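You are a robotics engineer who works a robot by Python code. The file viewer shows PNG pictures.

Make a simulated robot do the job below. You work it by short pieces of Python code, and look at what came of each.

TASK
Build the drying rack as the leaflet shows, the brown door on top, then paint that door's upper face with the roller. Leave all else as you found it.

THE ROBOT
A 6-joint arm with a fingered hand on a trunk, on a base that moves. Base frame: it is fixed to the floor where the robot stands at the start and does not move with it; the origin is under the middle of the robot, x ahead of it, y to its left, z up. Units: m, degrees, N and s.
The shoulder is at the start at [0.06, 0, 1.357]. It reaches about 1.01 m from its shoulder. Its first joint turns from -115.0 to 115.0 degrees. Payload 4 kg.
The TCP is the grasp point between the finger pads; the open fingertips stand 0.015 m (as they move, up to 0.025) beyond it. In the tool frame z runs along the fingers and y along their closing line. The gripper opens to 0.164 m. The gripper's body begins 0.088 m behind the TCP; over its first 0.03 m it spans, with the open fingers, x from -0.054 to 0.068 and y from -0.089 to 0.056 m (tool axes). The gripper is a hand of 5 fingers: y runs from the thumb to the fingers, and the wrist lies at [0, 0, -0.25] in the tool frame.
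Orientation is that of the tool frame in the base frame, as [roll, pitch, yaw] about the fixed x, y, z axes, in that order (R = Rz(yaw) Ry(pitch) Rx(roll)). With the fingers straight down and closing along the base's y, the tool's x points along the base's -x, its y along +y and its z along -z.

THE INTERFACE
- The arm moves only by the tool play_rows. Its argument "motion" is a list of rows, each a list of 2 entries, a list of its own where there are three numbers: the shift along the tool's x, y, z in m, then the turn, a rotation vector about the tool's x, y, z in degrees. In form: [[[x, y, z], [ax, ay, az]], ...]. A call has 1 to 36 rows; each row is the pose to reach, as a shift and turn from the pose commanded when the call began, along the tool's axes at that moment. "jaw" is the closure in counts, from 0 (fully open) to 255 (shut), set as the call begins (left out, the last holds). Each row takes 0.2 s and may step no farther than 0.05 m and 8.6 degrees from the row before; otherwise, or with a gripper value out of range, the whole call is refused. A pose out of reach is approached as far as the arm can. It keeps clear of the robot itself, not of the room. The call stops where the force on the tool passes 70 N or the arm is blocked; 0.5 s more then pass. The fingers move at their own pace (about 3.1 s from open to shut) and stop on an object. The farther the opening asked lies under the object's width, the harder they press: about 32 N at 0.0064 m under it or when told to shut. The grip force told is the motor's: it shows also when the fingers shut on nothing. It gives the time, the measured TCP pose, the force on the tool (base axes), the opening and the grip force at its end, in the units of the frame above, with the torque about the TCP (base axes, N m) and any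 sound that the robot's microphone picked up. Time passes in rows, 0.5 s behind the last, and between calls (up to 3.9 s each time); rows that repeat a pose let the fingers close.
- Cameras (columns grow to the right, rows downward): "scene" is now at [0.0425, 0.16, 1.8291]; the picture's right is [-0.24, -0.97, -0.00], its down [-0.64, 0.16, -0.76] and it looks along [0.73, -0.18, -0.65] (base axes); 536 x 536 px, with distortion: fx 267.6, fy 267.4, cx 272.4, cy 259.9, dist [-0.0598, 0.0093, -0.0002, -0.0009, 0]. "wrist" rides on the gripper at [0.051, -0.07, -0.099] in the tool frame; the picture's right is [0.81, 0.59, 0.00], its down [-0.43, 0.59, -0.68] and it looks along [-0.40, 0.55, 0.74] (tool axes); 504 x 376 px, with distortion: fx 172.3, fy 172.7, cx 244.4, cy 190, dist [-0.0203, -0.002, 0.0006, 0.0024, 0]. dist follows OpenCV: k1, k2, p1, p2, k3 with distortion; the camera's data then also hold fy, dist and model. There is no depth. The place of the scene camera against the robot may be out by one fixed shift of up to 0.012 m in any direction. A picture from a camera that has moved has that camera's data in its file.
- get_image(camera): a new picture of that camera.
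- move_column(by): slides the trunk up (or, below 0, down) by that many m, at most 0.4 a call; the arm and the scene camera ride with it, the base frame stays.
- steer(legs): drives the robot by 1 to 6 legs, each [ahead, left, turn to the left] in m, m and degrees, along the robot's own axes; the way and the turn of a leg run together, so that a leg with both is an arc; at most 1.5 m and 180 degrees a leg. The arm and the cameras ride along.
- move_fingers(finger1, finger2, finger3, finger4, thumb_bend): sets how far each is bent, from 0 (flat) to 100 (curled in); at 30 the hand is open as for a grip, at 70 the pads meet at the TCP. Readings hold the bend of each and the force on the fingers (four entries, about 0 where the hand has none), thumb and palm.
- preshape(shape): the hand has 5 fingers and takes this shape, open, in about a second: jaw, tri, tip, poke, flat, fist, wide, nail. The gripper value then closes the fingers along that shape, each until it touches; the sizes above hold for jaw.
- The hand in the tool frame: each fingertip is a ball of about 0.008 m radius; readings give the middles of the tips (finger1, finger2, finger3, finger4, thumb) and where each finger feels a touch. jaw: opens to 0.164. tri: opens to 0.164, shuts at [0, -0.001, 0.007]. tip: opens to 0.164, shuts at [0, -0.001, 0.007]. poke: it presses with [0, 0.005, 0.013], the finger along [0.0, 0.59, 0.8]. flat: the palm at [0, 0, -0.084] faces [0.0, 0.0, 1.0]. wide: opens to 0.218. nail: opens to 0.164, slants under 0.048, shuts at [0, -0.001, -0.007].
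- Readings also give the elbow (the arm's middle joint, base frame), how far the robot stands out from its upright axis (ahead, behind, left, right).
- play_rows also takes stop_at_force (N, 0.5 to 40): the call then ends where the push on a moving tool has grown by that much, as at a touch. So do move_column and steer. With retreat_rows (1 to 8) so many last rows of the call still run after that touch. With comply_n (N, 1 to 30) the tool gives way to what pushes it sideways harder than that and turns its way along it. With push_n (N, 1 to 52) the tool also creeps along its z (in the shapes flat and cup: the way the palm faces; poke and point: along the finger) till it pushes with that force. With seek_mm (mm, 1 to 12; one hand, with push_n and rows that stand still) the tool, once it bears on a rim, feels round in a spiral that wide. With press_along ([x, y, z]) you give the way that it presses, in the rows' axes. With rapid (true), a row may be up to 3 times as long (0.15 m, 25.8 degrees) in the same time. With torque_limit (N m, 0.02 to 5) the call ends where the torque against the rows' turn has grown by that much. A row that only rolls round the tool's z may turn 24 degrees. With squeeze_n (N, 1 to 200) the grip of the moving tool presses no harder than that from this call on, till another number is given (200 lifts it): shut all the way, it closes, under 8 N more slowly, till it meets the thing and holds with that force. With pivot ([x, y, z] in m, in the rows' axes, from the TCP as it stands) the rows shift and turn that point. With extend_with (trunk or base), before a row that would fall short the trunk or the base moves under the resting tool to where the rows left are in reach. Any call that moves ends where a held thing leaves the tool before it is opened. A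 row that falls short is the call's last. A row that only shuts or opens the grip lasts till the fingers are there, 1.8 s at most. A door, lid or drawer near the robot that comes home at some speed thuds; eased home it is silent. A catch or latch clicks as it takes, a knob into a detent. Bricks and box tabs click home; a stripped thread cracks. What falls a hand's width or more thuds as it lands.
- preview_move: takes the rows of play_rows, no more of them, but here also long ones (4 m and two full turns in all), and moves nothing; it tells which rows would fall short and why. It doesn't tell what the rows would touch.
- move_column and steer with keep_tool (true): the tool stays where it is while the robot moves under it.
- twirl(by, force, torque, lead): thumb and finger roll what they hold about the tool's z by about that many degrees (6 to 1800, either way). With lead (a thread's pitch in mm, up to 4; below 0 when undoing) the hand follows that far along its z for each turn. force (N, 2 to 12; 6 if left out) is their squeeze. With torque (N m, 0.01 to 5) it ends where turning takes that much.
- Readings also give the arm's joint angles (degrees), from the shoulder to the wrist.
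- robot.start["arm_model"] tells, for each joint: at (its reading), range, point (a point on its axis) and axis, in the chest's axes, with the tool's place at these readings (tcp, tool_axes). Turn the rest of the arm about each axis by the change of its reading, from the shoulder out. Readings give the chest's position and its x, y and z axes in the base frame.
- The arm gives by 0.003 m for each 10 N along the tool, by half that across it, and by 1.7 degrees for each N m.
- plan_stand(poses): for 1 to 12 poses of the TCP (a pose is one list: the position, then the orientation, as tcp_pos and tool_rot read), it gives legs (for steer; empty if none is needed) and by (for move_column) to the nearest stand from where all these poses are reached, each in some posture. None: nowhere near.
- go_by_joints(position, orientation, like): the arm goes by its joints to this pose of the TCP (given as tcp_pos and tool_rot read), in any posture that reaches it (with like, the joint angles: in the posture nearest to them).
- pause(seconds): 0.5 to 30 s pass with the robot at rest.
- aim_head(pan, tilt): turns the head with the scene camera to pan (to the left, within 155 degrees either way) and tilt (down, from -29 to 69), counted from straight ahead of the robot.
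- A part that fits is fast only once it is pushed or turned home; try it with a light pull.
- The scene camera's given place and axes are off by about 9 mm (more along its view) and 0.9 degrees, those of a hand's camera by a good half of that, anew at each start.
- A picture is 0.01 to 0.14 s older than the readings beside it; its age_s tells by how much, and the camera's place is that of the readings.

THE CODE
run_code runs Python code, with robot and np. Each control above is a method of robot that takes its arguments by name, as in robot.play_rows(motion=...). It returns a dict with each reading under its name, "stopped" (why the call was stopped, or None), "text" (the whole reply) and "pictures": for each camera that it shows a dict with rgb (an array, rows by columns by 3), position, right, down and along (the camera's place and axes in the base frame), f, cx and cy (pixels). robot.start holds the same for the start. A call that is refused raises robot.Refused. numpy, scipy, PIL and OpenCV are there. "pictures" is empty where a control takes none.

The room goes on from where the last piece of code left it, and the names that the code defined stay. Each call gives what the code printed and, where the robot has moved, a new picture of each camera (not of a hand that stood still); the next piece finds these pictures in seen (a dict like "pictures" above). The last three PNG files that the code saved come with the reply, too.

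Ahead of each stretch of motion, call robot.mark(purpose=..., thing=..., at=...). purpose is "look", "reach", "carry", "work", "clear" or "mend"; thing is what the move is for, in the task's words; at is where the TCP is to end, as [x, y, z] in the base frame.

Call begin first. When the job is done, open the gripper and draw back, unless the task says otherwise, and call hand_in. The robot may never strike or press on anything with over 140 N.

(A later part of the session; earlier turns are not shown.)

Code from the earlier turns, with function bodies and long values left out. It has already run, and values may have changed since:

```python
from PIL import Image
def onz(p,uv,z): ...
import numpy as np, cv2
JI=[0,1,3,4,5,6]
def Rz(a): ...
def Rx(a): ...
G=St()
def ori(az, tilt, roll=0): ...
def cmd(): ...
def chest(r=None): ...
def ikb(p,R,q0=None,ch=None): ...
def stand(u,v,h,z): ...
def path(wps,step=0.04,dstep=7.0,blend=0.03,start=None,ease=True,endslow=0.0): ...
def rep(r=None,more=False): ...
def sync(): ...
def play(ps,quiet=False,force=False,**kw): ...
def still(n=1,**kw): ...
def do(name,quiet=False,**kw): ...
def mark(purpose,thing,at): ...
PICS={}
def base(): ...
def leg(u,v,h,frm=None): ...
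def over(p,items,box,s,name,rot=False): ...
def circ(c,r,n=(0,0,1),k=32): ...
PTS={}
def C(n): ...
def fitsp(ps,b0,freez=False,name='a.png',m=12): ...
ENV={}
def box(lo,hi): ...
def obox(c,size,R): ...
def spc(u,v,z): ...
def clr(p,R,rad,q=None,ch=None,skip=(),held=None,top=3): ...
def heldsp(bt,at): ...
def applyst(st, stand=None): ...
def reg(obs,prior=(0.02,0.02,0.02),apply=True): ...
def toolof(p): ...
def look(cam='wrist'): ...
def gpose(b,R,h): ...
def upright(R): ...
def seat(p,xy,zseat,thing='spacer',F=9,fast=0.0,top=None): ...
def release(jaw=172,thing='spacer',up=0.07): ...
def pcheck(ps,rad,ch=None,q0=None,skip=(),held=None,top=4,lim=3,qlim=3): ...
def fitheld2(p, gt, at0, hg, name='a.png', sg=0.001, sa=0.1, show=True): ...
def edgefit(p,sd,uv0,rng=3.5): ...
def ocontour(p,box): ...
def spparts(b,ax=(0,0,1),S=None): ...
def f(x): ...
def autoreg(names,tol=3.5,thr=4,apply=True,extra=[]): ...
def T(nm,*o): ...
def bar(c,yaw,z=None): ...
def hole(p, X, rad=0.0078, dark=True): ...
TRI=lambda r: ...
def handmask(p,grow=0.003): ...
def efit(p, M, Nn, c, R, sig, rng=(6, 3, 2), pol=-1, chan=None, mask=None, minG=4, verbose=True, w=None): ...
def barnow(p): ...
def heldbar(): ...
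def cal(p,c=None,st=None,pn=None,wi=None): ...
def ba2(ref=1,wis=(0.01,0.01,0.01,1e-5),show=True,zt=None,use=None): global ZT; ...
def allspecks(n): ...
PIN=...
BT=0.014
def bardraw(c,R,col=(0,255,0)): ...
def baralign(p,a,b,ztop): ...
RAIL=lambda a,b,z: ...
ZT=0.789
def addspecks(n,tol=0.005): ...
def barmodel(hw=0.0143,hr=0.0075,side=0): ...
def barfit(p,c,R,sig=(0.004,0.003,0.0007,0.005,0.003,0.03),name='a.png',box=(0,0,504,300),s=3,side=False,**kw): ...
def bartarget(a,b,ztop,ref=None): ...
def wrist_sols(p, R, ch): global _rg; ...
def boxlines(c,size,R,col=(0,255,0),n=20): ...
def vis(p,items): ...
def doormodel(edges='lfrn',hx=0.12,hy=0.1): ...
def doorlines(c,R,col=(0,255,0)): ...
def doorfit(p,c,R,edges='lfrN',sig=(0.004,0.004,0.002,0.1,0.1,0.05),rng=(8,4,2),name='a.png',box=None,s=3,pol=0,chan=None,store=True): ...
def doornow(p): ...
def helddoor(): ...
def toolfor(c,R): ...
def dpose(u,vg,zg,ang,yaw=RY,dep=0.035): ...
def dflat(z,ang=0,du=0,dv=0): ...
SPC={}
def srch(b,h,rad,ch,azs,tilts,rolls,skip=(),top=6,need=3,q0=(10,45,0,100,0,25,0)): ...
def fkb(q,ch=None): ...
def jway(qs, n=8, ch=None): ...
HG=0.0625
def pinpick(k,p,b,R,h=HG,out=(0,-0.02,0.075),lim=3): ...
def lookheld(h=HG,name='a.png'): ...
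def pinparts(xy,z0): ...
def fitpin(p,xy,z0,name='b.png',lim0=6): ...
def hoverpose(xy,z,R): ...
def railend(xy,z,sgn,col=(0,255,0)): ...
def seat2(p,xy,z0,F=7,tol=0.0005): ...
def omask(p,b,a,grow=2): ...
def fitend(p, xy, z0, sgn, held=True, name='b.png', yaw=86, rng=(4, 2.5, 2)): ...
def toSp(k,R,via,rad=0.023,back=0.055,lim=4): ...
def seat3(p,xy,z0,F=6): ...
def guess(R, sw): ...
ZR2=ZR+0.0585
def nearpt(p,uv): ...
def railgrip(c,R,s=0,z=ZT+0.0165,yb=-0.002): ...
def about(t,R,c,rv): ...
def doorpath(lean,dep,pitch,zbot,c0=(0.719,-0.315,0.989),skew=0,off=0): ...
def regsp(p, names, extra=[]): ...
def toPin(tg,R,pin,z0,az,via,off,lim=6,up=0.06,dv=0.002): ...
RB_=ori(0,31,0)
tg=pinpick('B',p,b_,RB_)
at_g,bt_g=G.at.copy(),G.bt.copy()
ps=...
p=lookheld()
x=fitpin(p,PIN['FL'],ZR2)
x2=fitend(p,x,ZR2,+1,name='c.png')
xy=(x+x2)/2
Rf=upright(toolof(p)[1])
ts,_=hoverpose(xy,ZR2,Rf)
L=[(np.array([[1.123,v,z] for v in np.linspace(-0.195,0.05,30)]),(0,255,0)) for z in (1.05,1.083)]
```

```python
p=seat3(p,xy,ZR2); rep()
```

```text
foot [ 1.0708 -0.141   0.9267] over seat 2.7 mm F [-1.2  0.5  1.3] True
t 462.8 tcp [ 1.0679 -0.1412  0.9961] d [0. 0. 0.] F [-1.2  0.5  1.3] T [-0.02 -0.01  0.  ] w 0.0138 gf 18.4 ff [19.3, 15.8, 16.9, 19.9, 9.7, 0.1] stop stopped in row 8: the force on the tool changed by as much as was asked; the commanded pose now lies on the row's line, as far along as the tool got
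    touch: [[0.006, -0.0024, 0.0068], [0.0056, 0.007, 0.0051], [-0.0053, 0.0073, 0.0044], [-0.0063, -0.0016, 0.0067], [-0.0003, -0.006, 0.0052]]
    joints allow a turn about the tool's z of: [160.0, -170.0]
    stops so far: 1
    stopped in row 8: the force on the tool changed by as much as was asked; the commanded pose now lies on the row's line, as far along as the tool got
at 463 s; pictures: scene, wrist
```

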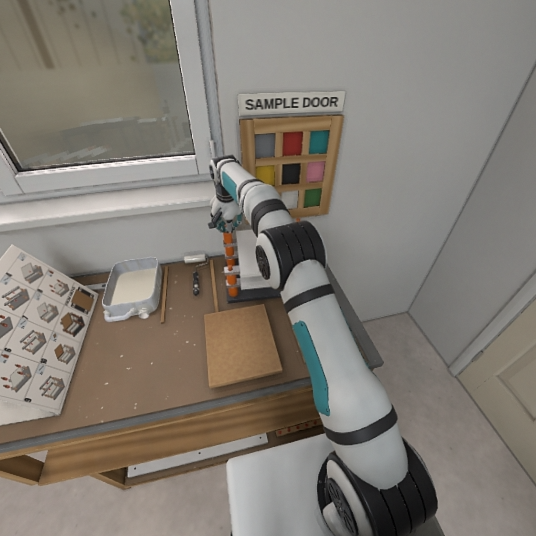

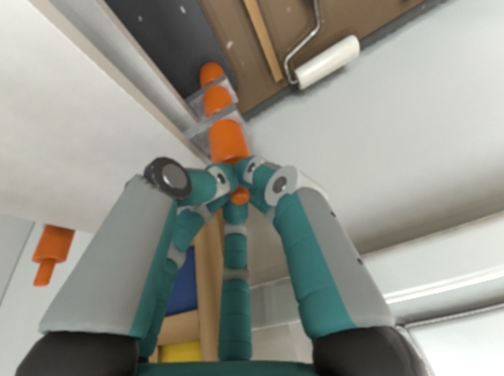

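```python
ENV['FL3']=spc(*PIN['FL'],ZR2)
print(G.r['stands out'],G.r['trunk travel left (down, up)'])
for k in ('leaflet','b5','b6','tray','tray2','table'): print(k,ENV[k][1].round(3),ENV[k][2].round(3),ENV[k][3].round(2).tolist())
print(SPC['L'])
for bz in (1.06,1.15,1.22):
  for bv in (0.62,0.70):
    print('chest',bz,bv); srch(SPC['L'],HG,0.023,stand(0.24,bv,0,bz),[-20,-10,0],[22,26,30],[0],skip=('L',),top=3,need=8)
print([ (n,PICS[n]['position'].round(2).tolist()) for n in PICS if PICS[n]['position'][1]>0.45])
```

```text
[0.879, 0.33, 0.31, 0.308] [-0.59, 0.4]
leaflet [0.824 0.434 0.921] [0.212 0.003 0.154] [[1.0, -0.0, 0.0], [0.0, 0.87, 0.49], [-0.0, -0.49, 0.87]]
b5 [1.062 0.47  0.799] [0.017 0.15  0.008] [[1.0, 0.0, 0.0], [0.0, 1.0, 0.0], [0.0, 0.0, 1.0]]
b6 [0.844 0.578 0.799] [0.151 0.017 0.008] [[1.0, 0.0, 0.0], [0.0, 1.0, 0.0], [0.0, 0.0, 1.0]]
tray [1.038 0.21  0.826] [0.112 0.088 0.034] [[1.0, 0.0, 0.0], [0.0, 1.0, 0.0], [0.0, 0.0, 1.0]]
tray2 [0.898 0.221 0.826] [0.033 0.076 0.034] [[1.0, 0.0, 0.0], [0.0, 1.0, 0.0], [0.0, 0.0, 1.0]]
table [0.868 0.055 0.782] [0.304 0.59  0.007] [[1.0, 0.0, 0.0], [0.0, 1.0, 0.0], [0.0, 0.0, 1.0]]
Traceback (most recent call last):
  File "code197", line 4, in <module>
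    print(SPC['L'])
          ~~~^^^^^
KeyError: 'L'
at 463 s; pictures: none, as the robot has not moved
```

```python
SPC['L']=ENV['L'][1].copy(); print(SPC['L'])
for bz in (1.06,1.15,1.22):
  for bv in (0.62,0.70):
    print('chest',bz,bv); srch(SPC['L'],HG,0.023,stand(0.24,bv,0,bz),[-20,-10,0],[22,26,30],[0],skip=('L',),top=3,need=8)
print([ (n,PICS[n]['position'].round(2).tolist()) for n in PICS if PICS[n]['position'][1]>0.45])
```

```text
[1.1217 0.5623 0.7894]
chest 1.06 0.62
   -20 22 0 (17.3, 'wall', 'prox1') [ 2. 65. 43. -8. 52. 22.]
   -10 22 0 (17.0, 'leaflet', 'wrist') [ 3. 64. 45. -3. 50.  8.]
   -20 26 0 (21.5, 'wall', 'prox1') [  2.  61.  51. -11.  44.  25.]
chest 1.06 0.7
   -20 22 0 (17.3, 'wall', 'prox1') [ 8. 67. 38. -6. 53. 14.]
   -10 22 0 (17.0, 'leaflet', 'wrist') [ 9. 67. 39. -0. 52.  1.]
   -20 26 0 (21.5, 'wall', 'prox1') [ 8. 63. 47. -8. 44. 16.]
chest 1.15 0.62
   -20 22 0 (17.3, 'wall', 'prox1') [ 2. 73. 41. -9. 45. 23.]
   -10 22 0 (17.0, 'leaflet', 'wrist') [ 3. 72. 44. -4. 43.  9.]
   -20 26 0 (21.5, 'wall', 'prox1') [  2.  69.  49. -13.  38.  27.]
chest 1.15 0.7
   -20 22 0 (17.3, 'wall', 'prox1') [ 8. 75. 37. -6. 47. 15.]
   -10 22 0 (17.0, 'leaflet', 'wrist') [ 9. 74. 38. -0. 46.  1.]
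   -20 26 0 (21.5, 'wall', 'prox1') [ 8. 71. 46. -9. 38. 18.]
chest 1.22 0.62
   -20 22 0 (17.3, 'wall', 'prox1') [  2.  81.  36. -10.  43.  24.]
   -10 22 0 (17.0, 'leaflet', 'wrist') [ 3. 80. 38. -4. 40.  9.]
   -20 26 0 (21.5, 'wall', 'prox1') [  2.  77.  44. -14.  35.  28.]
chest 1.22 0.7
   -20 22 0 (17.3, 'wall', 'prox1') [ 8. 84. 30. -6. 45. 15.]
   -10 22 0 (17.0, 'leaflet', 'wrist') [ 9. 83. 31. -0. 43.  1.]
   -20 26 0 (21.5, 'wall', 'prox1') [ 8. 79. 41. -9. 35. 18.]
[('S11', [0.11, 0.73, 1.68]), ('W11', [0.37, 0.56, 1.05]), ('W21', [0.54, 0.63, 0.98]), ('W22', [0.54, 0.63, 0.92]), ('S38', [0.29, 0.47, 1.68])]
at 463 s; pictures: none, as the robot has not moved
```

```python
ims=[]
for n in ('W21','S11'):
    q=C(n); ims.append(Image.fromarray(q['rgb']))
ims[0].resize((1260,940),Image.BICUBIC).save('a.png'); ims[1].resize((1072,1072),Image.BICUBIC).save('b.png')
```

```text
at 463 s; pictures: a.png, b.png
```

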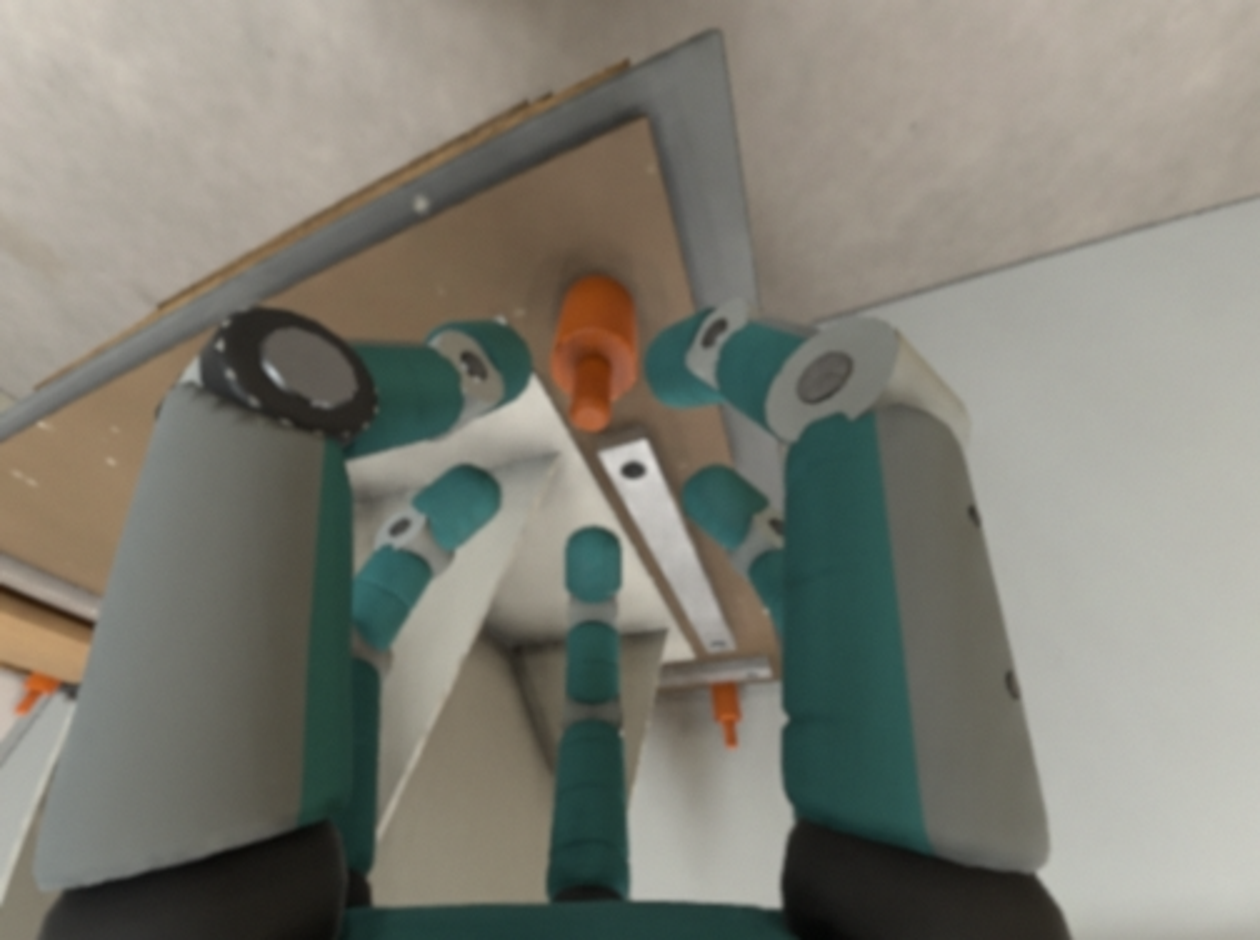

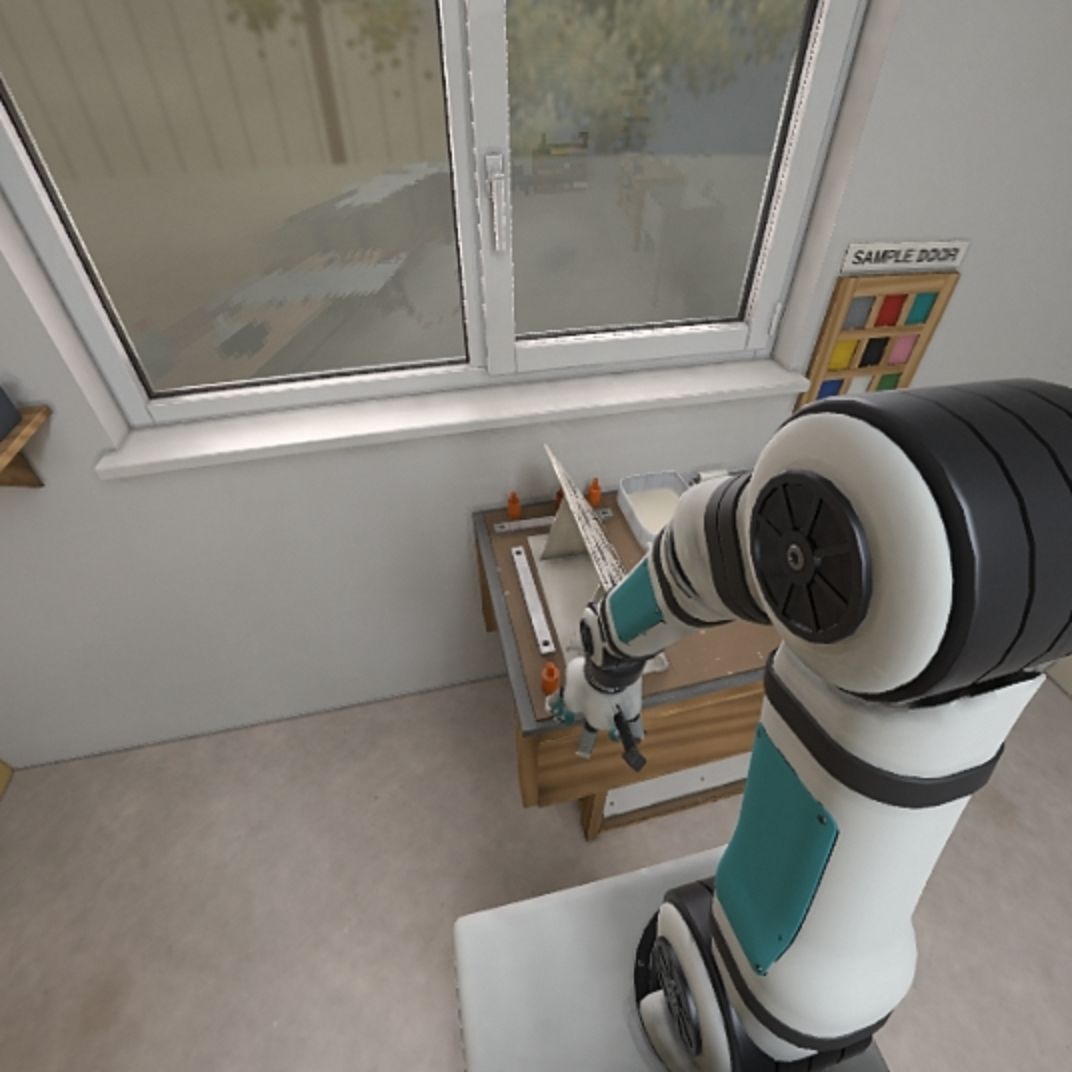

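```python
t,Rr=cmd(); RL_=ori(-18,27,0)
ps=path([(t+[0,0,0.02]-Rr[:,2]*0.012,Rr),(np.array([0.97,-0.22,1.07]),ori(-8,25,0))],step=0.04,blend=0.02)
pcheck(ps[2:],0.023)
mark('clear','spacer',ps[-1][0]); still(2,jaw=208,quiet=True); play(ps,quiet=True)
mark('reach','spacer',SPC['L']+[0,0,HG])
do('move_column',by=0.12,quiet=True); sync()
do('steer',legs=[leg(0.236,0.70,0)]); sync(); print(base(),chest()[0])
G.stand=12
do('aim_head',pan=-12,tilt=42,quiet=True); pS=look('scene'); nS=G.last
Image.fromarray(pS['rgb']).resize((1072,1072),Image.BICUBIC).save('a.png')
```

```text
n 5 maxerr 0.0 qmin [-9. 24.  0. 55. -8. 50.  8.] qmax [-7. 43.  0. 82. -2. 62. 19.] end [-7. 24.  0. 82. -8. 50. 19.] dq 10
  clear [(33.9, 'FL3', 'tip1', 0), (43.0, 'sill', 'mid2', 0), (76.7, 'doorL2', 'tip4', 0), (82.5, 'board', 'prox2', 0)]
t 473.6 tcp [0.9804 0.7494 1.1898] d [0. 0. 0.] F [-0.9  0.5 -0.2] T [-0.03  0.    0.02] w 0.03 gf 0.1 ff [0.0, 0.0, 0.1, 0.0, 0.0, 0.0] stop None
    bend: [63.0, 62.0, 62.0, 63.0, 63.0]
    fingertips: [[0.0215, -0.0071, 0.0054], [0.0147, 0.0189, 0.0065], [-0.0135, 0.0189, 0.0069], [-0.0227, -0.0074, 0.0055], [0.0, -0.0235, 0.0066]]
    joint angles: [-7.1, 24.0, 0.0, 81.4, -7.9, 51.0, 18.8]
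    robot x, y, heading: [0.1402, 0.7371, 7.2]
    chest position: [0.1396, 0.7375, 1.1814]
    stops so far: 1
[ 0.2425  0.6972 -0.3538] [0.2419 0.6976 1.1814]
at 475 s; pictures: scene, wrist, a.png
```

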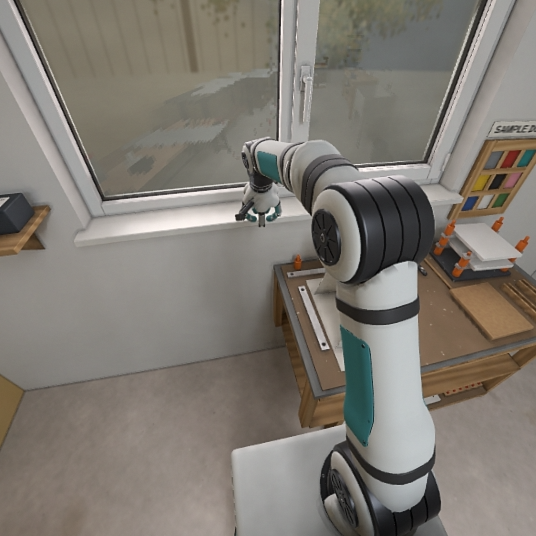

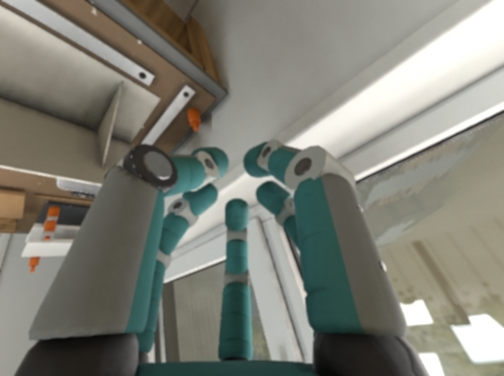

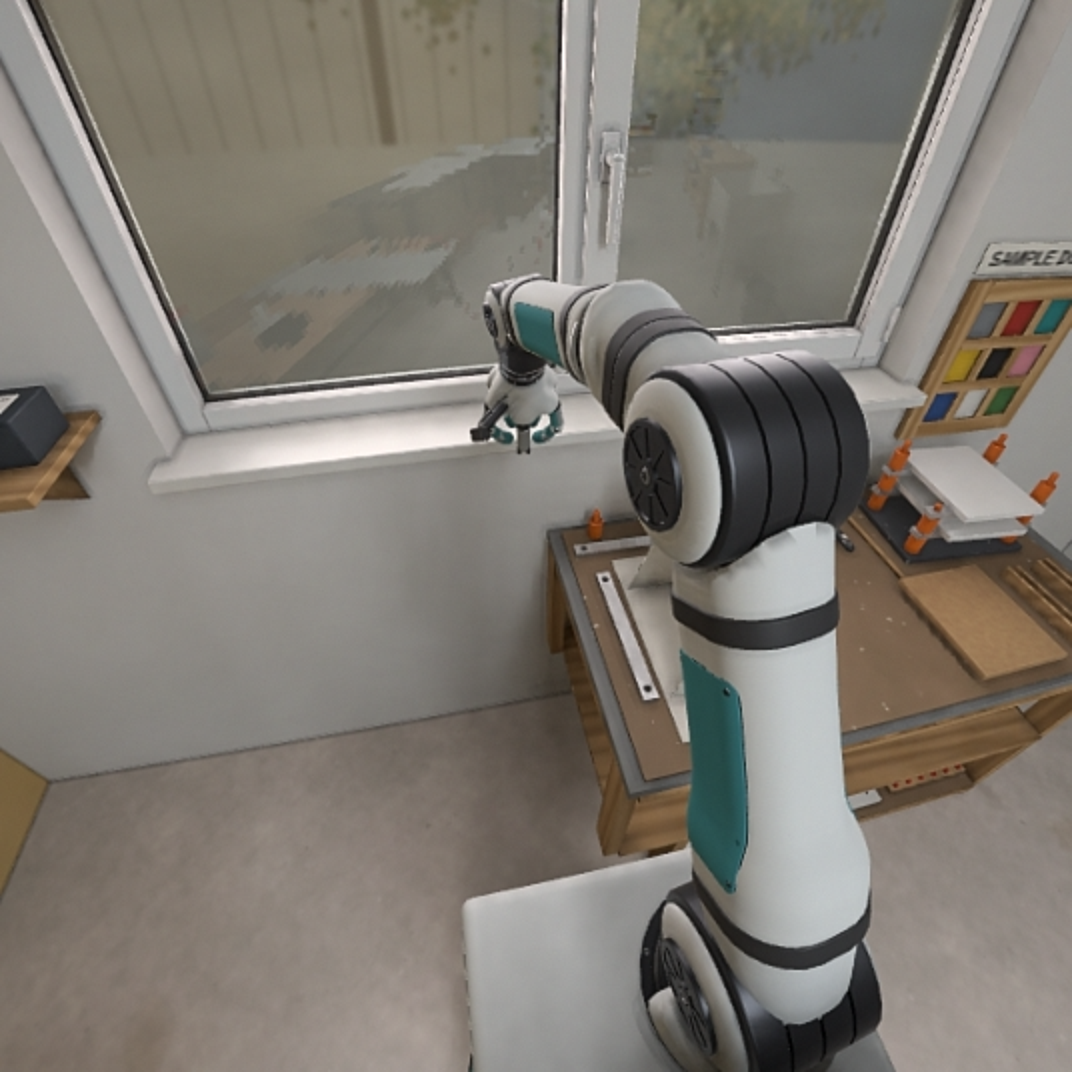

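```python
p=look(); nW=G.last
bS=fitsp([C(nS)],SPC['L'],name='b.png'); bW=fitsp([p],SPC['L'],name='c.png')
L=[(circ(np.array([u,v,ZT+BT]),0.0075),(0,255,0)) for u,v in ((0.714,0.577),(0.975,0.580),(1.063,0.342),(1.072,0.601))]
L+=[(circ(PTS[k],0.004),(255,0,0)) for k in PTS if k[0]=='t']
over(C(nS),vis(C(nS),L),(260,200,536,410),4,'a.png')
```

```text
spacer [1.1273 0.5619 0.7894] rms 0.27 n 47
spacer [1.1263 0.5605 0.7894] rms 0.24 n 75
at 475 s; pictures: b.png, c.png, a.png
```

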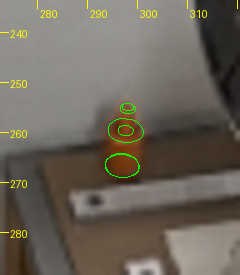

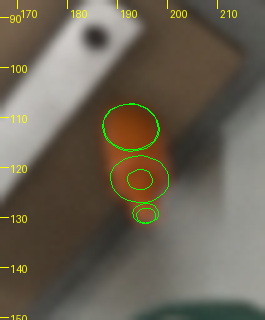

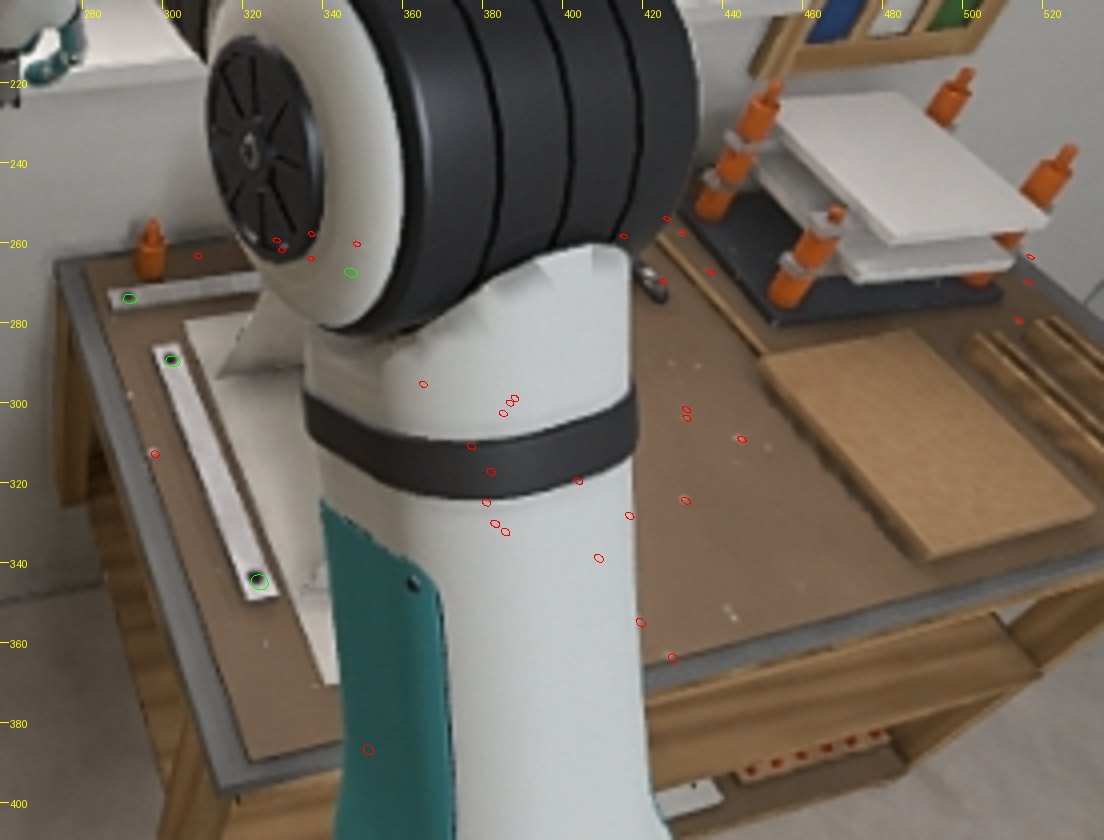

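```python
applyst(np.array([-0.004,0.001,0.0]))
SPC['L']=np.array([1.1225,0.562,0.7894]); ENV['L']=spc(*SPC['L'])
ENV['foot']=box([0.613,0.357,0.785],[1.036,0.54,0.793])
for uu in (0.68,0.97):
    ENV['gus%d'%(uu*100)]=obox([uu,0.455,0.88],[0.006,0.10,0.20],np.eye(3))
RL_=ori(-18,27,0); tg=gpose(SPC['L'],RL_,HG); pre=tg-RL_[:,2]*0.055+[0,0,0.01]
ps=path([(np.array([1.02,0.64,1.0]),RL_),(pre,RL_)],step=0.045,blend=0.04)
pcheck(ps,0.023,lim=8)
mark('reach','spacer',tg); play(ps); p=look(); b_=fitsp([p],SPC['L'])
```

```text
n 10 maxerr 0.0 qmin [ -6.  25.   0.  58. -13.  30.  16.] qmax [ 7. 62.  0. 85. -8. 49. 25.] end [ 7. 62.  0. 58. -8. 33. 16.] dq 8
  clear [(27.2, 'sill', 'palm', 9), (35.3, 'leaflet', 'palm', 9), (46.4, 'wall', 'prox1', 9), (47.5, 'L', 'tip4', 9)]
t 477.7 tcp [1.0956 0.5703 0.9162] d [-0.1 -0.4 -0.9] F [ 0.6 -0.2 -1.2] T [-0.   -0.02  0.  ] w 0.03 gf 0.1 ff [0.1, 0.0, 0.0, 0.1, 0.1, 0.1] stop None
    joints allow a turn about the tool's z of: [150.0, -190.0]
    stops so far: 1
spacer [1.1237 0.5629 0.7894] rms 0.22 n 204
at 478 s; pictures: scene, wrist, a.png
```

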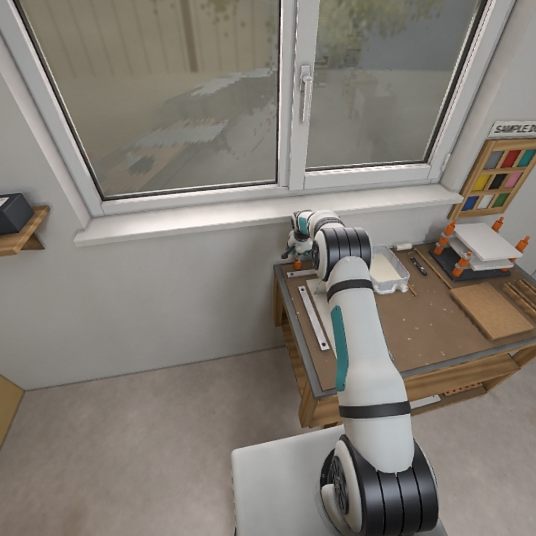

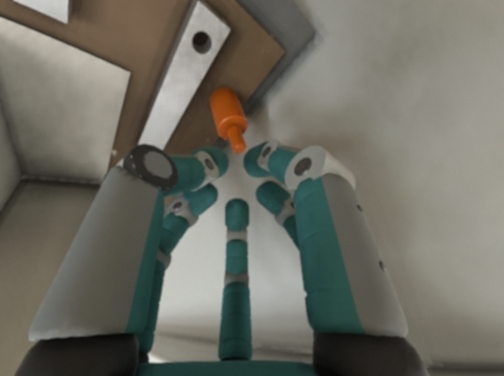

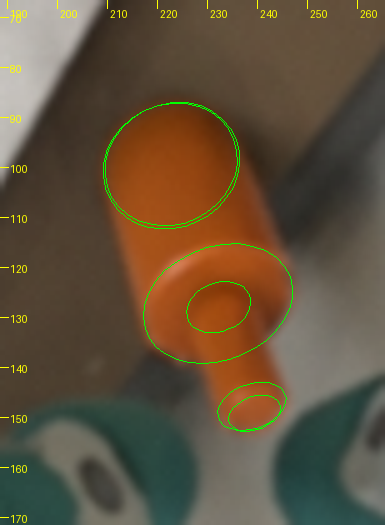

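```python
nL=G.last
c5,R5=barfit(p,[1.0675,0.4715,ZT+BT],Rz(88),name='b.png',box=(100,0,300,170),s=5)
print('foot corner',onz(p,[130.5,72],ZT+0.003))
tg=pinpick('L',p,b_,RL_,lim=5); guess(RL_,10)
```

```text
efit n 99 rms 0.17 shift [ 1.9 -1.8 -0.4] turn [0.06 0.04 0.51]
rail [1.0694 0.4733 0.8026] yaw 88.51 slope -0.001 roll 0.001 in tool [-0.1006 -0.0471  0.1041]
foot corner [[1.0345 0.5491 0.792 ]]
n 6 maxerr 0.0 qmin [ 7. 63.  0. 45. -8. 33. 16.] qmax [ 7. 74.  0. 58. -8. 35. 16.] end [ 7. 74.  0. 45. -8. 35. 16.] dq 4
  clear [(21.4, 'wall', 'prox1', 5), (25.3, 'sill', 'palm', 1), (30.9, 'b5', 'tip4', 5), (33.9, 'leaflet', 'wrist', 5)]
t 481.0 tcp [1.1203 0.5651 0.858 ] d [ 0.   0.6 -0.2] F [-0.1  0.5  0.5] T [0.02 0.07 0.02] w 0.0066 gf 18.5 ff [14.6, 17.8, 17.7, 14.7, 21.1, 0.0] stop None
    mean force: [-0.11, -0.16, 0.6]
    touch: [[0.0073, -0.0017, 0.007], [0.0047, 0.0076, 0.0063], [-0.004, 0.0069, 0.006], [-0.006, -0.0002, 0.0073], [0.0002, -0.0066, 0.0081]]
    joints allow a turn about the tool's z of: [150.0, -180.0]
    stops so far: 1
tips r [0.0117 0.0135 0.0135 0.0106 0.0103]
at 481 s; pictures: scene, wrist, b.png
```

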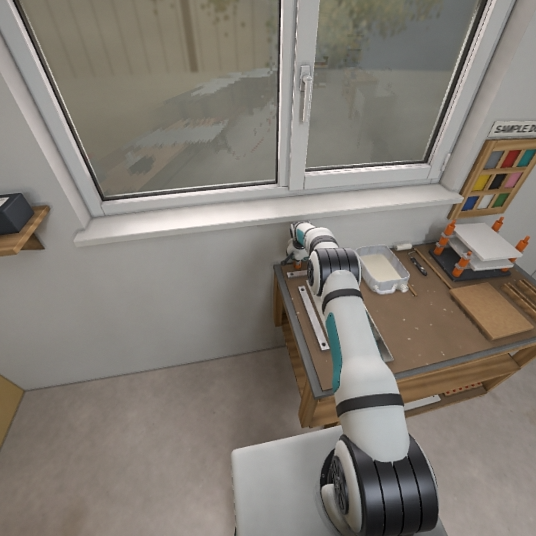

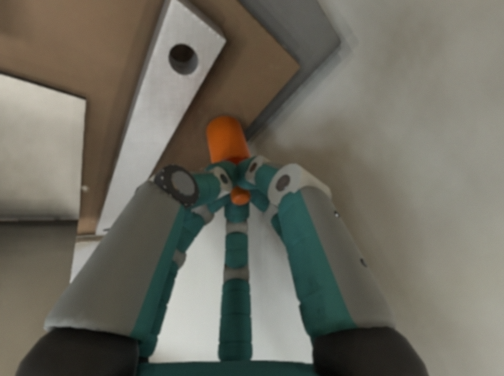

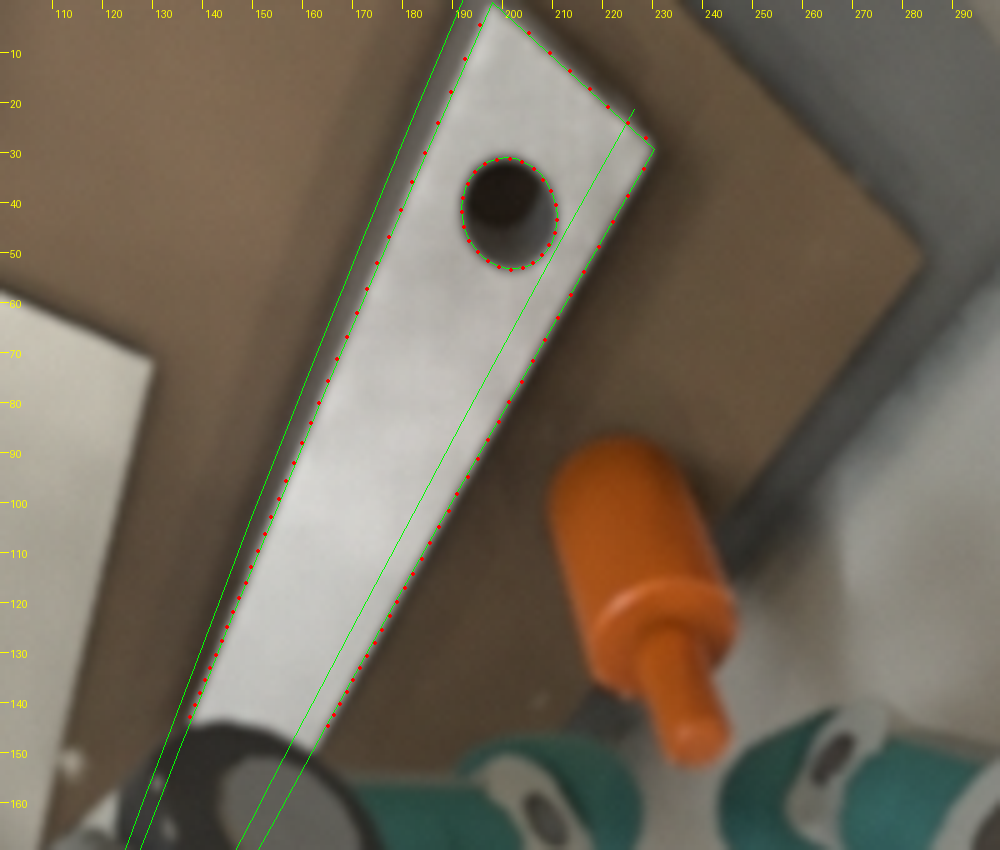

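```python
print('hardboard corner',onz(C(nL),[284,52],ZT),'bench corner',onz(C(nL),[317,34],0.78))
ENV['b5']=obox(c5-[0,0,BT/2],[0.3,0.029,0.015],R5); ENV['foot']=box([0.613,0.357,0.785],[1.036,0.55,0.793])
Rt_=ori(-15,17,0)
ps=path([(tg+[-0.012,0.008,0.05],RL_),(np.array([1.02,0.63,1.02]),ori(-17,22,0)),(np.array([0.91,0.58,1.18]),Rt_)],step=0.045,blend=0.035)
pcheck(ps[1:],0.016,held=heldsp(G.bt,G.at),skip=('table',),lim=8)
mark('carry','spacer',np.r_[PIN['NL'],ZR2+HG]); play(ps,quiet=True)
p=lookheld(); print('tilt',np.degrees(np.arccos(-G.at[2])))
assert G.r['grip_width']>0.004 and G.r['grip_force']>10
do('steer',legs=[leg(0.24,0.02,0)]); sync(); print(base(),chest()[0]); G.stand=13
pS=look('scene'); nS=G.last; ob=autoreg([nS],apply=False)
```

```text
hardboard corner [[1.1491 0.6363 0.789 ]] bench corner [[1.1732 0.6661 0.78  ]]
n 11 maxerr 0.0 qmin [ 4. 19.  0. 53. -9. 34.  5.] qmax [10. 67.  0. 88. -2. 56. 18.] end [10. 19.  0. 88. -2. 56.  5.] dq 7
  clear [(24.3, 'sill', 'palm', 1), (33.6, 'b5', 'held', 0), (36.8, 'wall', 'prox1', 0), (40.5, 'leaflet', 'palm', 1)]
held foot [0.9108 0.5792 1.1124] axis [ 0.033 -0.003  0.999] n 139 rms 0.23 in tool [-0.     -0.0196  0.0657] grip shift [0.6 0.3 0.6]
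tilt 18.954515408546413
t 487.9 tcp [ 0.9158 -0.0883  1.1799] d [0.8 0.8 1. ] F [-0.4 -0.2 -0.2] T [0.02 0.01 0.01] w 0.0065 gf 17.6 ff [12.4, 20.2, 19.5, 12.6, 21.2, 0.0] stop None
    bend: [69.0, 67.0, 67.0, 69.0, 68.0]
    fingertips: [[0.0113, -0.003, 0.0066], [0.0082, 0.0107, 0.0072], [-0.0081, 0.0108, 0.0072], [-0.0112, -0.0032, 0.0071], [0.0005, -0.0103, 0.006]]
    touch: [[0.0061, -0.0005, 0.0067], [0.0046, 0.0073, 0.006], [-0.0052, 0.0078, 0.006], [-0.0058, -0.002, 0.007], [0.0005, -0.0048, 0.0079]]
    joint angles: [9.9, 19.1, 0.0, 88.0, -1.5, 55.9, 5.6]
    robot x, y, heading: [0.2289, 0.0723, 6.9]
    chest position: [0.2317, 0.0745, 1.1815]
    stops so far: 1
[ 0.239   0.0275 -0.6538] [0.2421 0.0293 1.1815]
['t1', 't2', 't3', 't4', 't5', 't6', 't10', 'ta58', 'tb1']
stand [-3.59 -2.37  0.25] res [[-0.2, 0.1], [0.0, -0.0], [-0.3, 0.2], [-0.0, -0.0], [-0.2, 0.1], [-0.2, -0.3], [0.2, 0.2], [1.0, -2.8], [0.2, 0.1]]
at 488 s; pictures: scene, wrist, a.png
```

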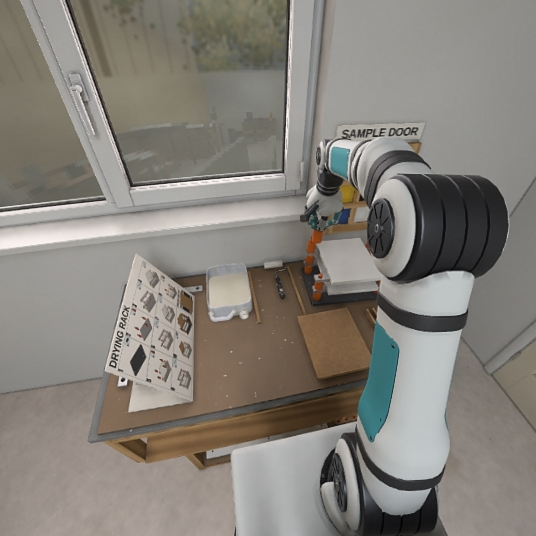

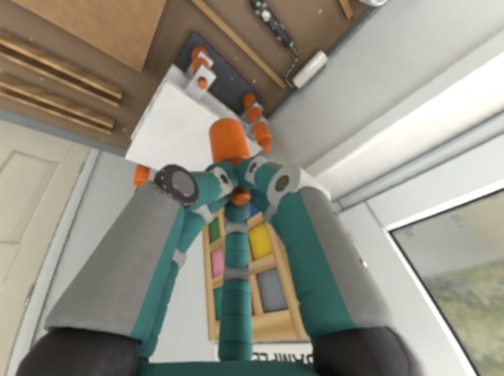

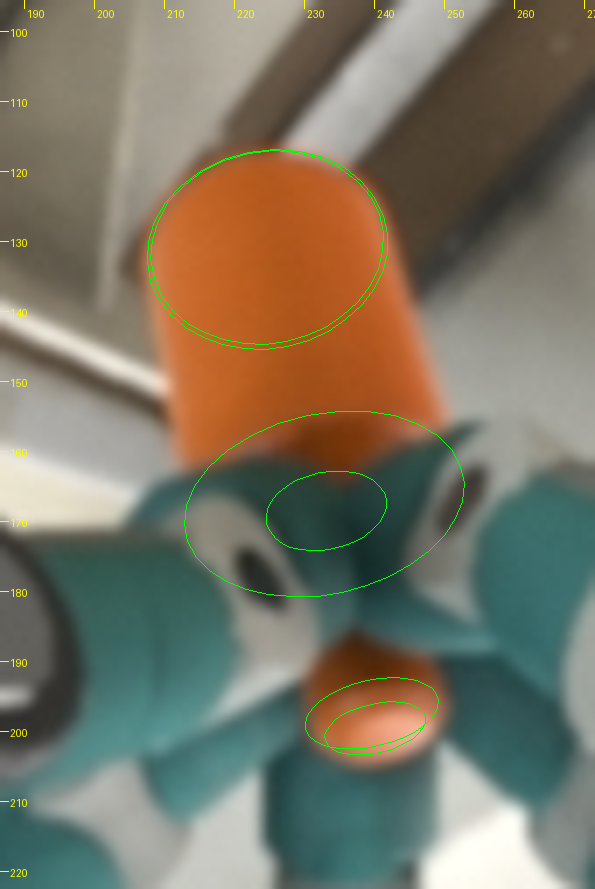

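```python
reg(ob)
t,Rr=cmd(); Ru=upright(Rr); R_=Rz(-14-np.degrees(np.arctan2(Ru[1,2],Ru[0,2])))@Ru
th,_=hoverpose(PIN['NL']+np.array([-0.006,-0.018]),ZR2+0.0145+0.018,R_)
ps=path([(th,R_)],step=0.04); pcheck(ps,0.016,held=heldsp(G.bt,G.at),skip=('table',),lim=6)
play(ps); p=lookheld(); x=fitpin(p,PIN['NL'],ZR2); x2=fitend(p,x,ZR2,+1,name='c.png')
```

```text
stand [-3.59 -2.37  0.25] res [[-0.2, 0.1], [0.0, -0.0], [-0.3, 0.2], [-0.0, -0.0], [-0.2, 0.1], [-0.2, -0.3], [0.2, 0.2], [1.0, -2.8], [0.2, 0.1]]
n 7 maxerr 0.0 qmin [10. 20.  0. 88. -1. 35. -1.] qmax [16. 30.  0. 96.  1. 55.  5.] end [16. 30.  0. 96.  1. 35. -1.] dq 4
  clear [(14.7, 'NL2', 'held', 6), (15.2, 'doorL2', 'held', 6), (27.5, 'railN2', 'held', 6), (70.8, 'NL1', 'held', 6)]
t 489.7 tcp [ 0.9123 -0.1482  1.0269] d [-0.6 -0.4  1.9] F [-0.4  0.2 -0.2] T [-0.   -0.02 -0.01] w 0.0067 gf 17.7 ff [12.1, 20.8, 20.0, 12.5, 21.1, 0.0] stop None
    touch: [[0.0056, -0.0008, 0.0068], [0.0046, 0.0081, 0.0059], [-0.005, 0.0066, 0.0062], [-0.0066, -0.001, 0.0088], [-0.0002, -0.0044, 0.0072]]
    joints allow a turn about the tool's z of: [170.0, -170.0]
    stops so far: 1
held foot [ 0.9169 -0.1507  0.9569] axis [-0.026  0.015  1.   ] n 128 rms 0.28 in tool [ 0.0001 -0.0176  0.0674] grip shift [ 1.4  0.6 -0.3]
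pin [ 0.9209 -0.132 ] off [-0.8 -1.9] n 71 rms 0.41
efit n 54 rms 0.49 shift [0.2 0.3 0. ] turn [-0.    0.    0.22]
end [ 0.9206 -0.1317  0.924 ] off [-0.3  0.3  0. ]
at 490 s; pictures: scene, wrist, a.png, b.png, c.png
```

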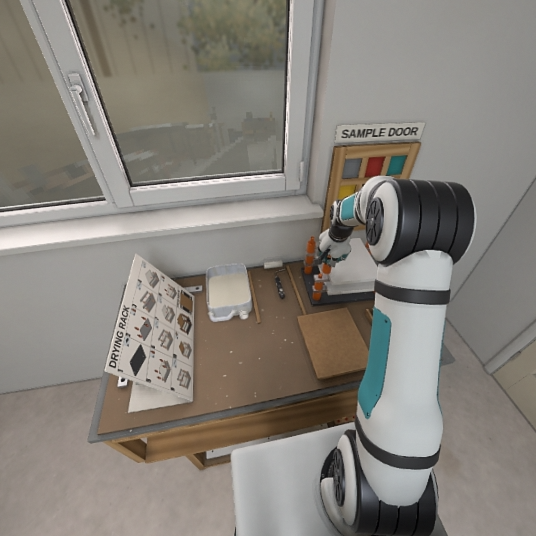

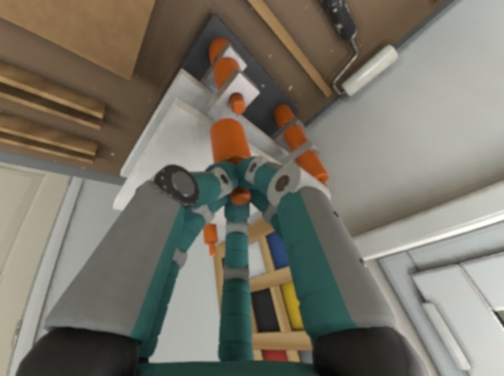

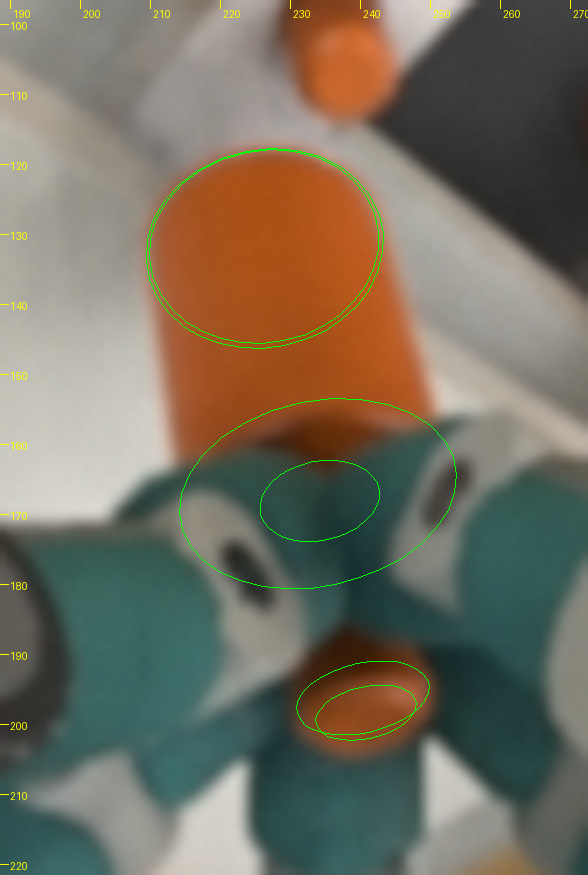

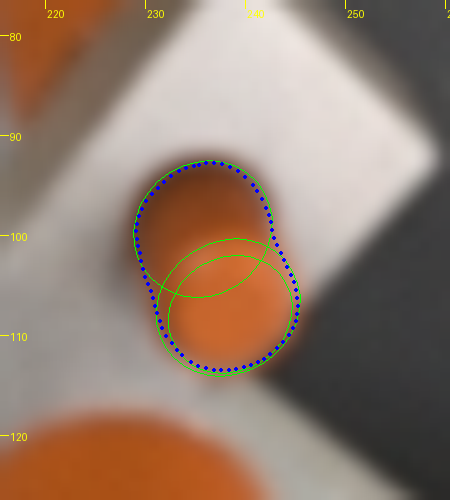

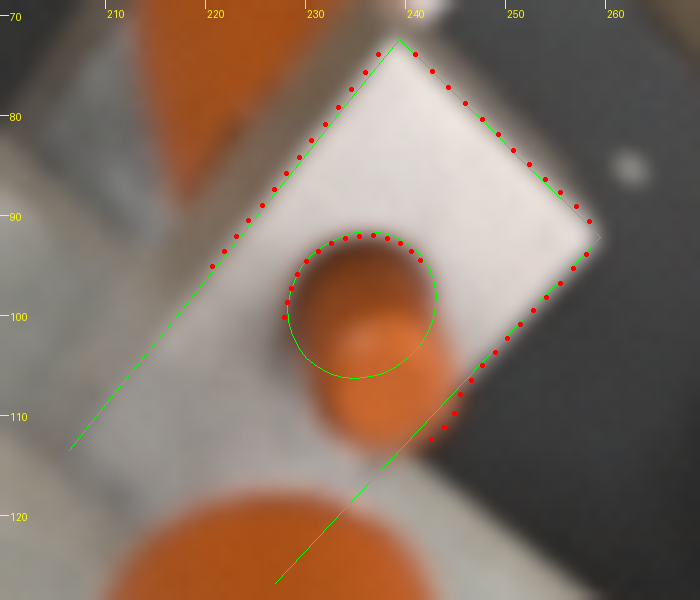

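```python
p=seat3(p,(x+x2)/2,ZR2)
```

```text
foot [ 0.9231 -0.1308  0.9263] over seat 2.3 mm F [-1.2  0.5  1.8] True
at 493 s; pictures: scene, wrist
```

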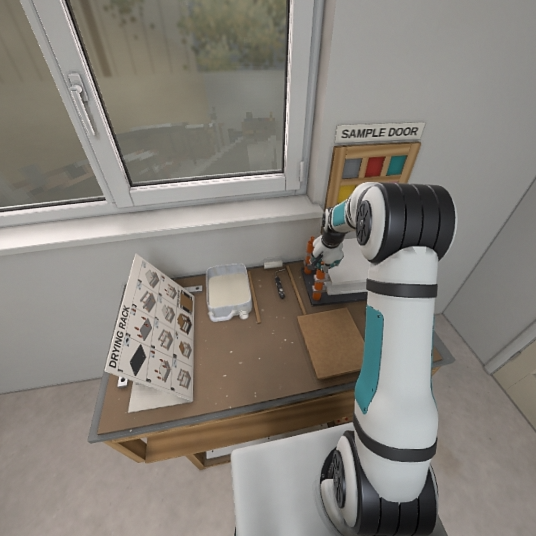

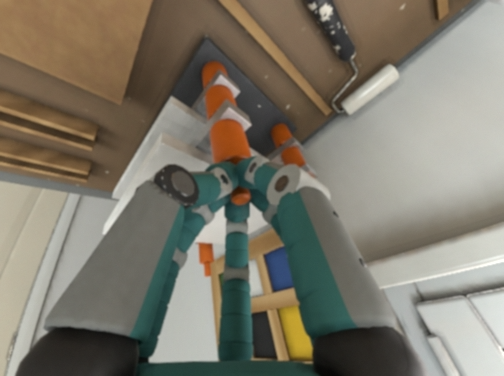

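```python
ENV['NL3']=spc(*PIN['NL'],ZR2); ZR3=ZR2+0.0585
cF=np.r_[(PIN['FL']+PIN['FR'])/2,ZR3+0.0025]
for bz in (1.18,1.25,1.32):
    for tl in (0,3,5):
        o=[]
        for dz in (0,0.045):
            q,e=ikb(cF+[0,0,dz],ori(-4,tl,0),[0,60,0,40,0,60,0],stand(0.24,-0.26,0,bz)); o.append((round(e,1),q[JI].round(0).tolist()))
        print(bz,tl,o)
print('b6')
c6=np.array([0.8445,0.5785,ZT+0.0165])
for bv in (0.62,0.70):
  for bz in (1.18,1.25):
    R=ori(-90,4,0); ch=stand(0.24,bv,0,bz); q,e=ikb(c6,R,[0,50,0,80,0,40,80],ch); print(bv,bz,round(e,1),q[JI].round(0),clr(c6,R,[0.12,0.034,0.034,0.12,0.034],q,ch,skip=('b6',),top=4))
print('b5')
for bz in (1.18,1.25):
  for s in (0.07,0.09):
   for tu,tv in ((4,8),(4,4),(2,10)):
    R=Rx(-tv)@ori(-1.5,tu,0); t=np.r_[c5[:2],ZT+0.0165]+R5[:,0]*s; ch=stand(0.24,0.68,0,bz); q,e=ikb(t,R,[0,70,0,40,0,60,0],ch); print(bz,s,tu,tv,round(e,1),q[JI].round(0),clr(t,R,[0.12,0.034,0.034,0.12,0.034],q,ch,skip=('b5','b6'),top=4))
```

```text
1.18 0 [(np.float64(8.2), [1.0, 72.0, 25.0, 0.0, 81.0, 3.0]), (np.float64(15.4), [1.0, 67.0, 30.0, 0.0, 81.0, 3.0])]
1.18 3 [(np.float64(0.0), [1.0, 71.0, 28.0, -0.0, 78.0, 3.0]), (np.float64(3.3), [1.0, 68.0, 28.0, -0.0, 81.0, 3.0])]
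1.18 5 [(np.float64(0.0), [1.0, 67.0, 36.0, -0.0, 72.0, 4.0]), (np.float64(0.0), [1.0, 65.0, 32.0, -0.0, 78.0, 4.0])]
1.25 0 [(np.float64(2.9), [1.0, 83.0, 16.0, 0.0, 81.0, 3.0]), (np.float64(5.4), [1.0, 76.0, 22.0, 0.0, 81.0, 3.0])]
1.25 3 [(np.float64(0.0), [1.0, 75.0, 30.0, -0.0, 72.0, 3.0]), (np.float64(0.0), [1.0, 72.0, 30.0, -0.0, 75.0, 3.0])]
1.25 5 [(np.float64(0.0), [1.0, 72.0, 37.0, -0.0, 66.0, 4.0]), (np.float64(0.0), [1.0, 68.0, 37.0, -0.0, 70.0, 4.0])]
1.32 0 [(np.float64(6.1), [1.0, 90.0, 12.0, 0.0, 77.0, 3.0]), (np.float64(3.3), [1.0, 87.0, 12.0, 0.0, 81.0, 3.0])]
1.32 3 [(np.float64(0.0), [1.0, 83.0, 25.0, -0.0, 69.0, 3.0]), (np.float64(0.0), [1.0, 78.0, 29.0, -0.0, 70.0, 3.0])]
1.32 5 [(np.float64(0.0), [1.0, 79.0, 34.0, -0.0, 63.0, 4.0]), (np.float64(0.0), [1.0, 74.0, 36.0, -0.0, 65.0, 4.0])]
b6
0.62 1.18 0.0 [ 3. 51. 97. -7. 33. 94.] [(-0.6, 'table', 'tip4'), (0.2, 'foot', 'tip1'), (28.3, 'leaflet', 'wrist'), (77.8, 'gus97', 'prox1')]
0.62 1.25 0.0 [ 3. 60. 93. -9. 28. 95.] [(-0.6, 'table', 'tip4'), (0.2, 'foot', 'tip1'), (28.3, 'leaflet', 'wrist'), (77.8, 'gus97', 'prox1')]
0.7 1.18 0.0 [11. 51. 95. -7. 33. 85.] [(-0.6, 'table', 'tip4'), (0.2, 'foot', 'tip1'), (28.3, 'leaflet', 'wrist'), (77.8, 'gus97', 'prox1')]
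0.7 1.25 0.0 [11. 61. 90. -8. 28. 86.] [(-0.6, 'table', 'tip4'), (0.2, 'foot', 'tip1'), (28.3, 'leaflet', 'wrist'), (77.8, 'gus97', 'prox1')]
b5
1.18 0.07 4 8 9.3 [ 8. 93. 12. -8. 69. -4.] [(-4.8, 'foot', 'tip4'), (-0.8, 'table', 'tip4'), (13.0, 'leaflet', 'wrist'), (14.2, 'sill', 'wrist')]
1.18 0.07 4 4 11.0 [ 9. 93. 12. -4. 69. -7.] [(-4.7, 'foot', 'tip4'), (-3.5, 'leaflet', 'wrist'), (-0.7, 'table', 'tip4'), (14.2, 'sill', 'wrist')]
1.18 0.07 2 10 15.2 [  7.  93.  12. -10.  70.  -3.] [(-3.5, 'foot', 'tip4'), (-0.7, 'table', 'tip1'), (5.5, 'sill', 'wrist'), (23.7, 'leaflet', 'wrist')]
1.18 0.09 4 8 7.9 [ 6. 93. 12. -8. 69. -3.] [(-0.8, 'table', 'tip4'), (4.0, 'foot', 'tip4'), (13.7, 'sill', 'wrist'), (32.6, 'leaflet', 'wrist')]
1.18 0.09 4 4 9.2 [ 7. 93. 12. -4. 69. -5.] [(-0.8, 'table', 'tip4'), (4.5, 'foot', 'tip4'), (13.7, 'sill', 'wrist'), (15.8, 'leaflet', 'wrist')]
1.18 0.09 2 10 13.9 [  6.  93.  12. -10.  70.  -1.] [(-0.7, 'table', 'tip1'), (4.6, 'foot', 'tip4'), (5.0, 'sill', 'wrist'), (42.9, 'leaflet', 'wrist')]
1.25 0.07 4 8 21.0 [ 8. 99. 12. -8. 62. -3.] [(-4.8, 'foot', 'tip4'), (-0.8, 'table', 'tip4'), (13.0, 'leaflet', 'wrist'), (14.2, 'sill', 'wrist')]
1.25 0.07 4 4 22.5 [ 9. 98. 12. -4. 63. -6.] [(-4.7, 'foot', 'tip4'), (-3.5, 'leaflet', 'wrist'), (-0.7, 'table', 'tip4'), (14.2, 'sill', 'wrist')]
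1.25 0.07 2 10 26.8 [  7.  99.  12. -11.  64.  -2.] [(-3.5, 'foot', 'tip4'), (-0.7, 'table', 'tip1'), (5.5, 'sill', 'wrist'), (23.7, 'leaflet', 'wrist')]
1.25 0.09 4 8 19.5 [ 6. 99. 12. -8. 63. -2.] [(-0.8, 'table', 'tip4'), (4.0, 'foot', 'tip4'), (13.7, 'sill', 'wrist'), (32.6, 'leaflet', 'wrist')]
1.25 0.09 4 4 20.7 [ 8. 98. 12. -4. 63. -5.] [(-0.8, 'table', 'tip4'), (4.5, 'foot', 'tip4'), (13.7, 'sill', 'wrist'), (15.8, 'leaflet', 'wrist')]
1.25 0.09 2 10 25.6 [  6.  99.  12. -11.  64.  -0.] [(-0.7, 'table', 'tip1'), (4.6, 'foot', 'tip4'), (5.0, 'sill', 'wrist'), (42.9, 'leaflet', 'wrist')]
at 493 s; pictures: none, as the robot has not moved
```

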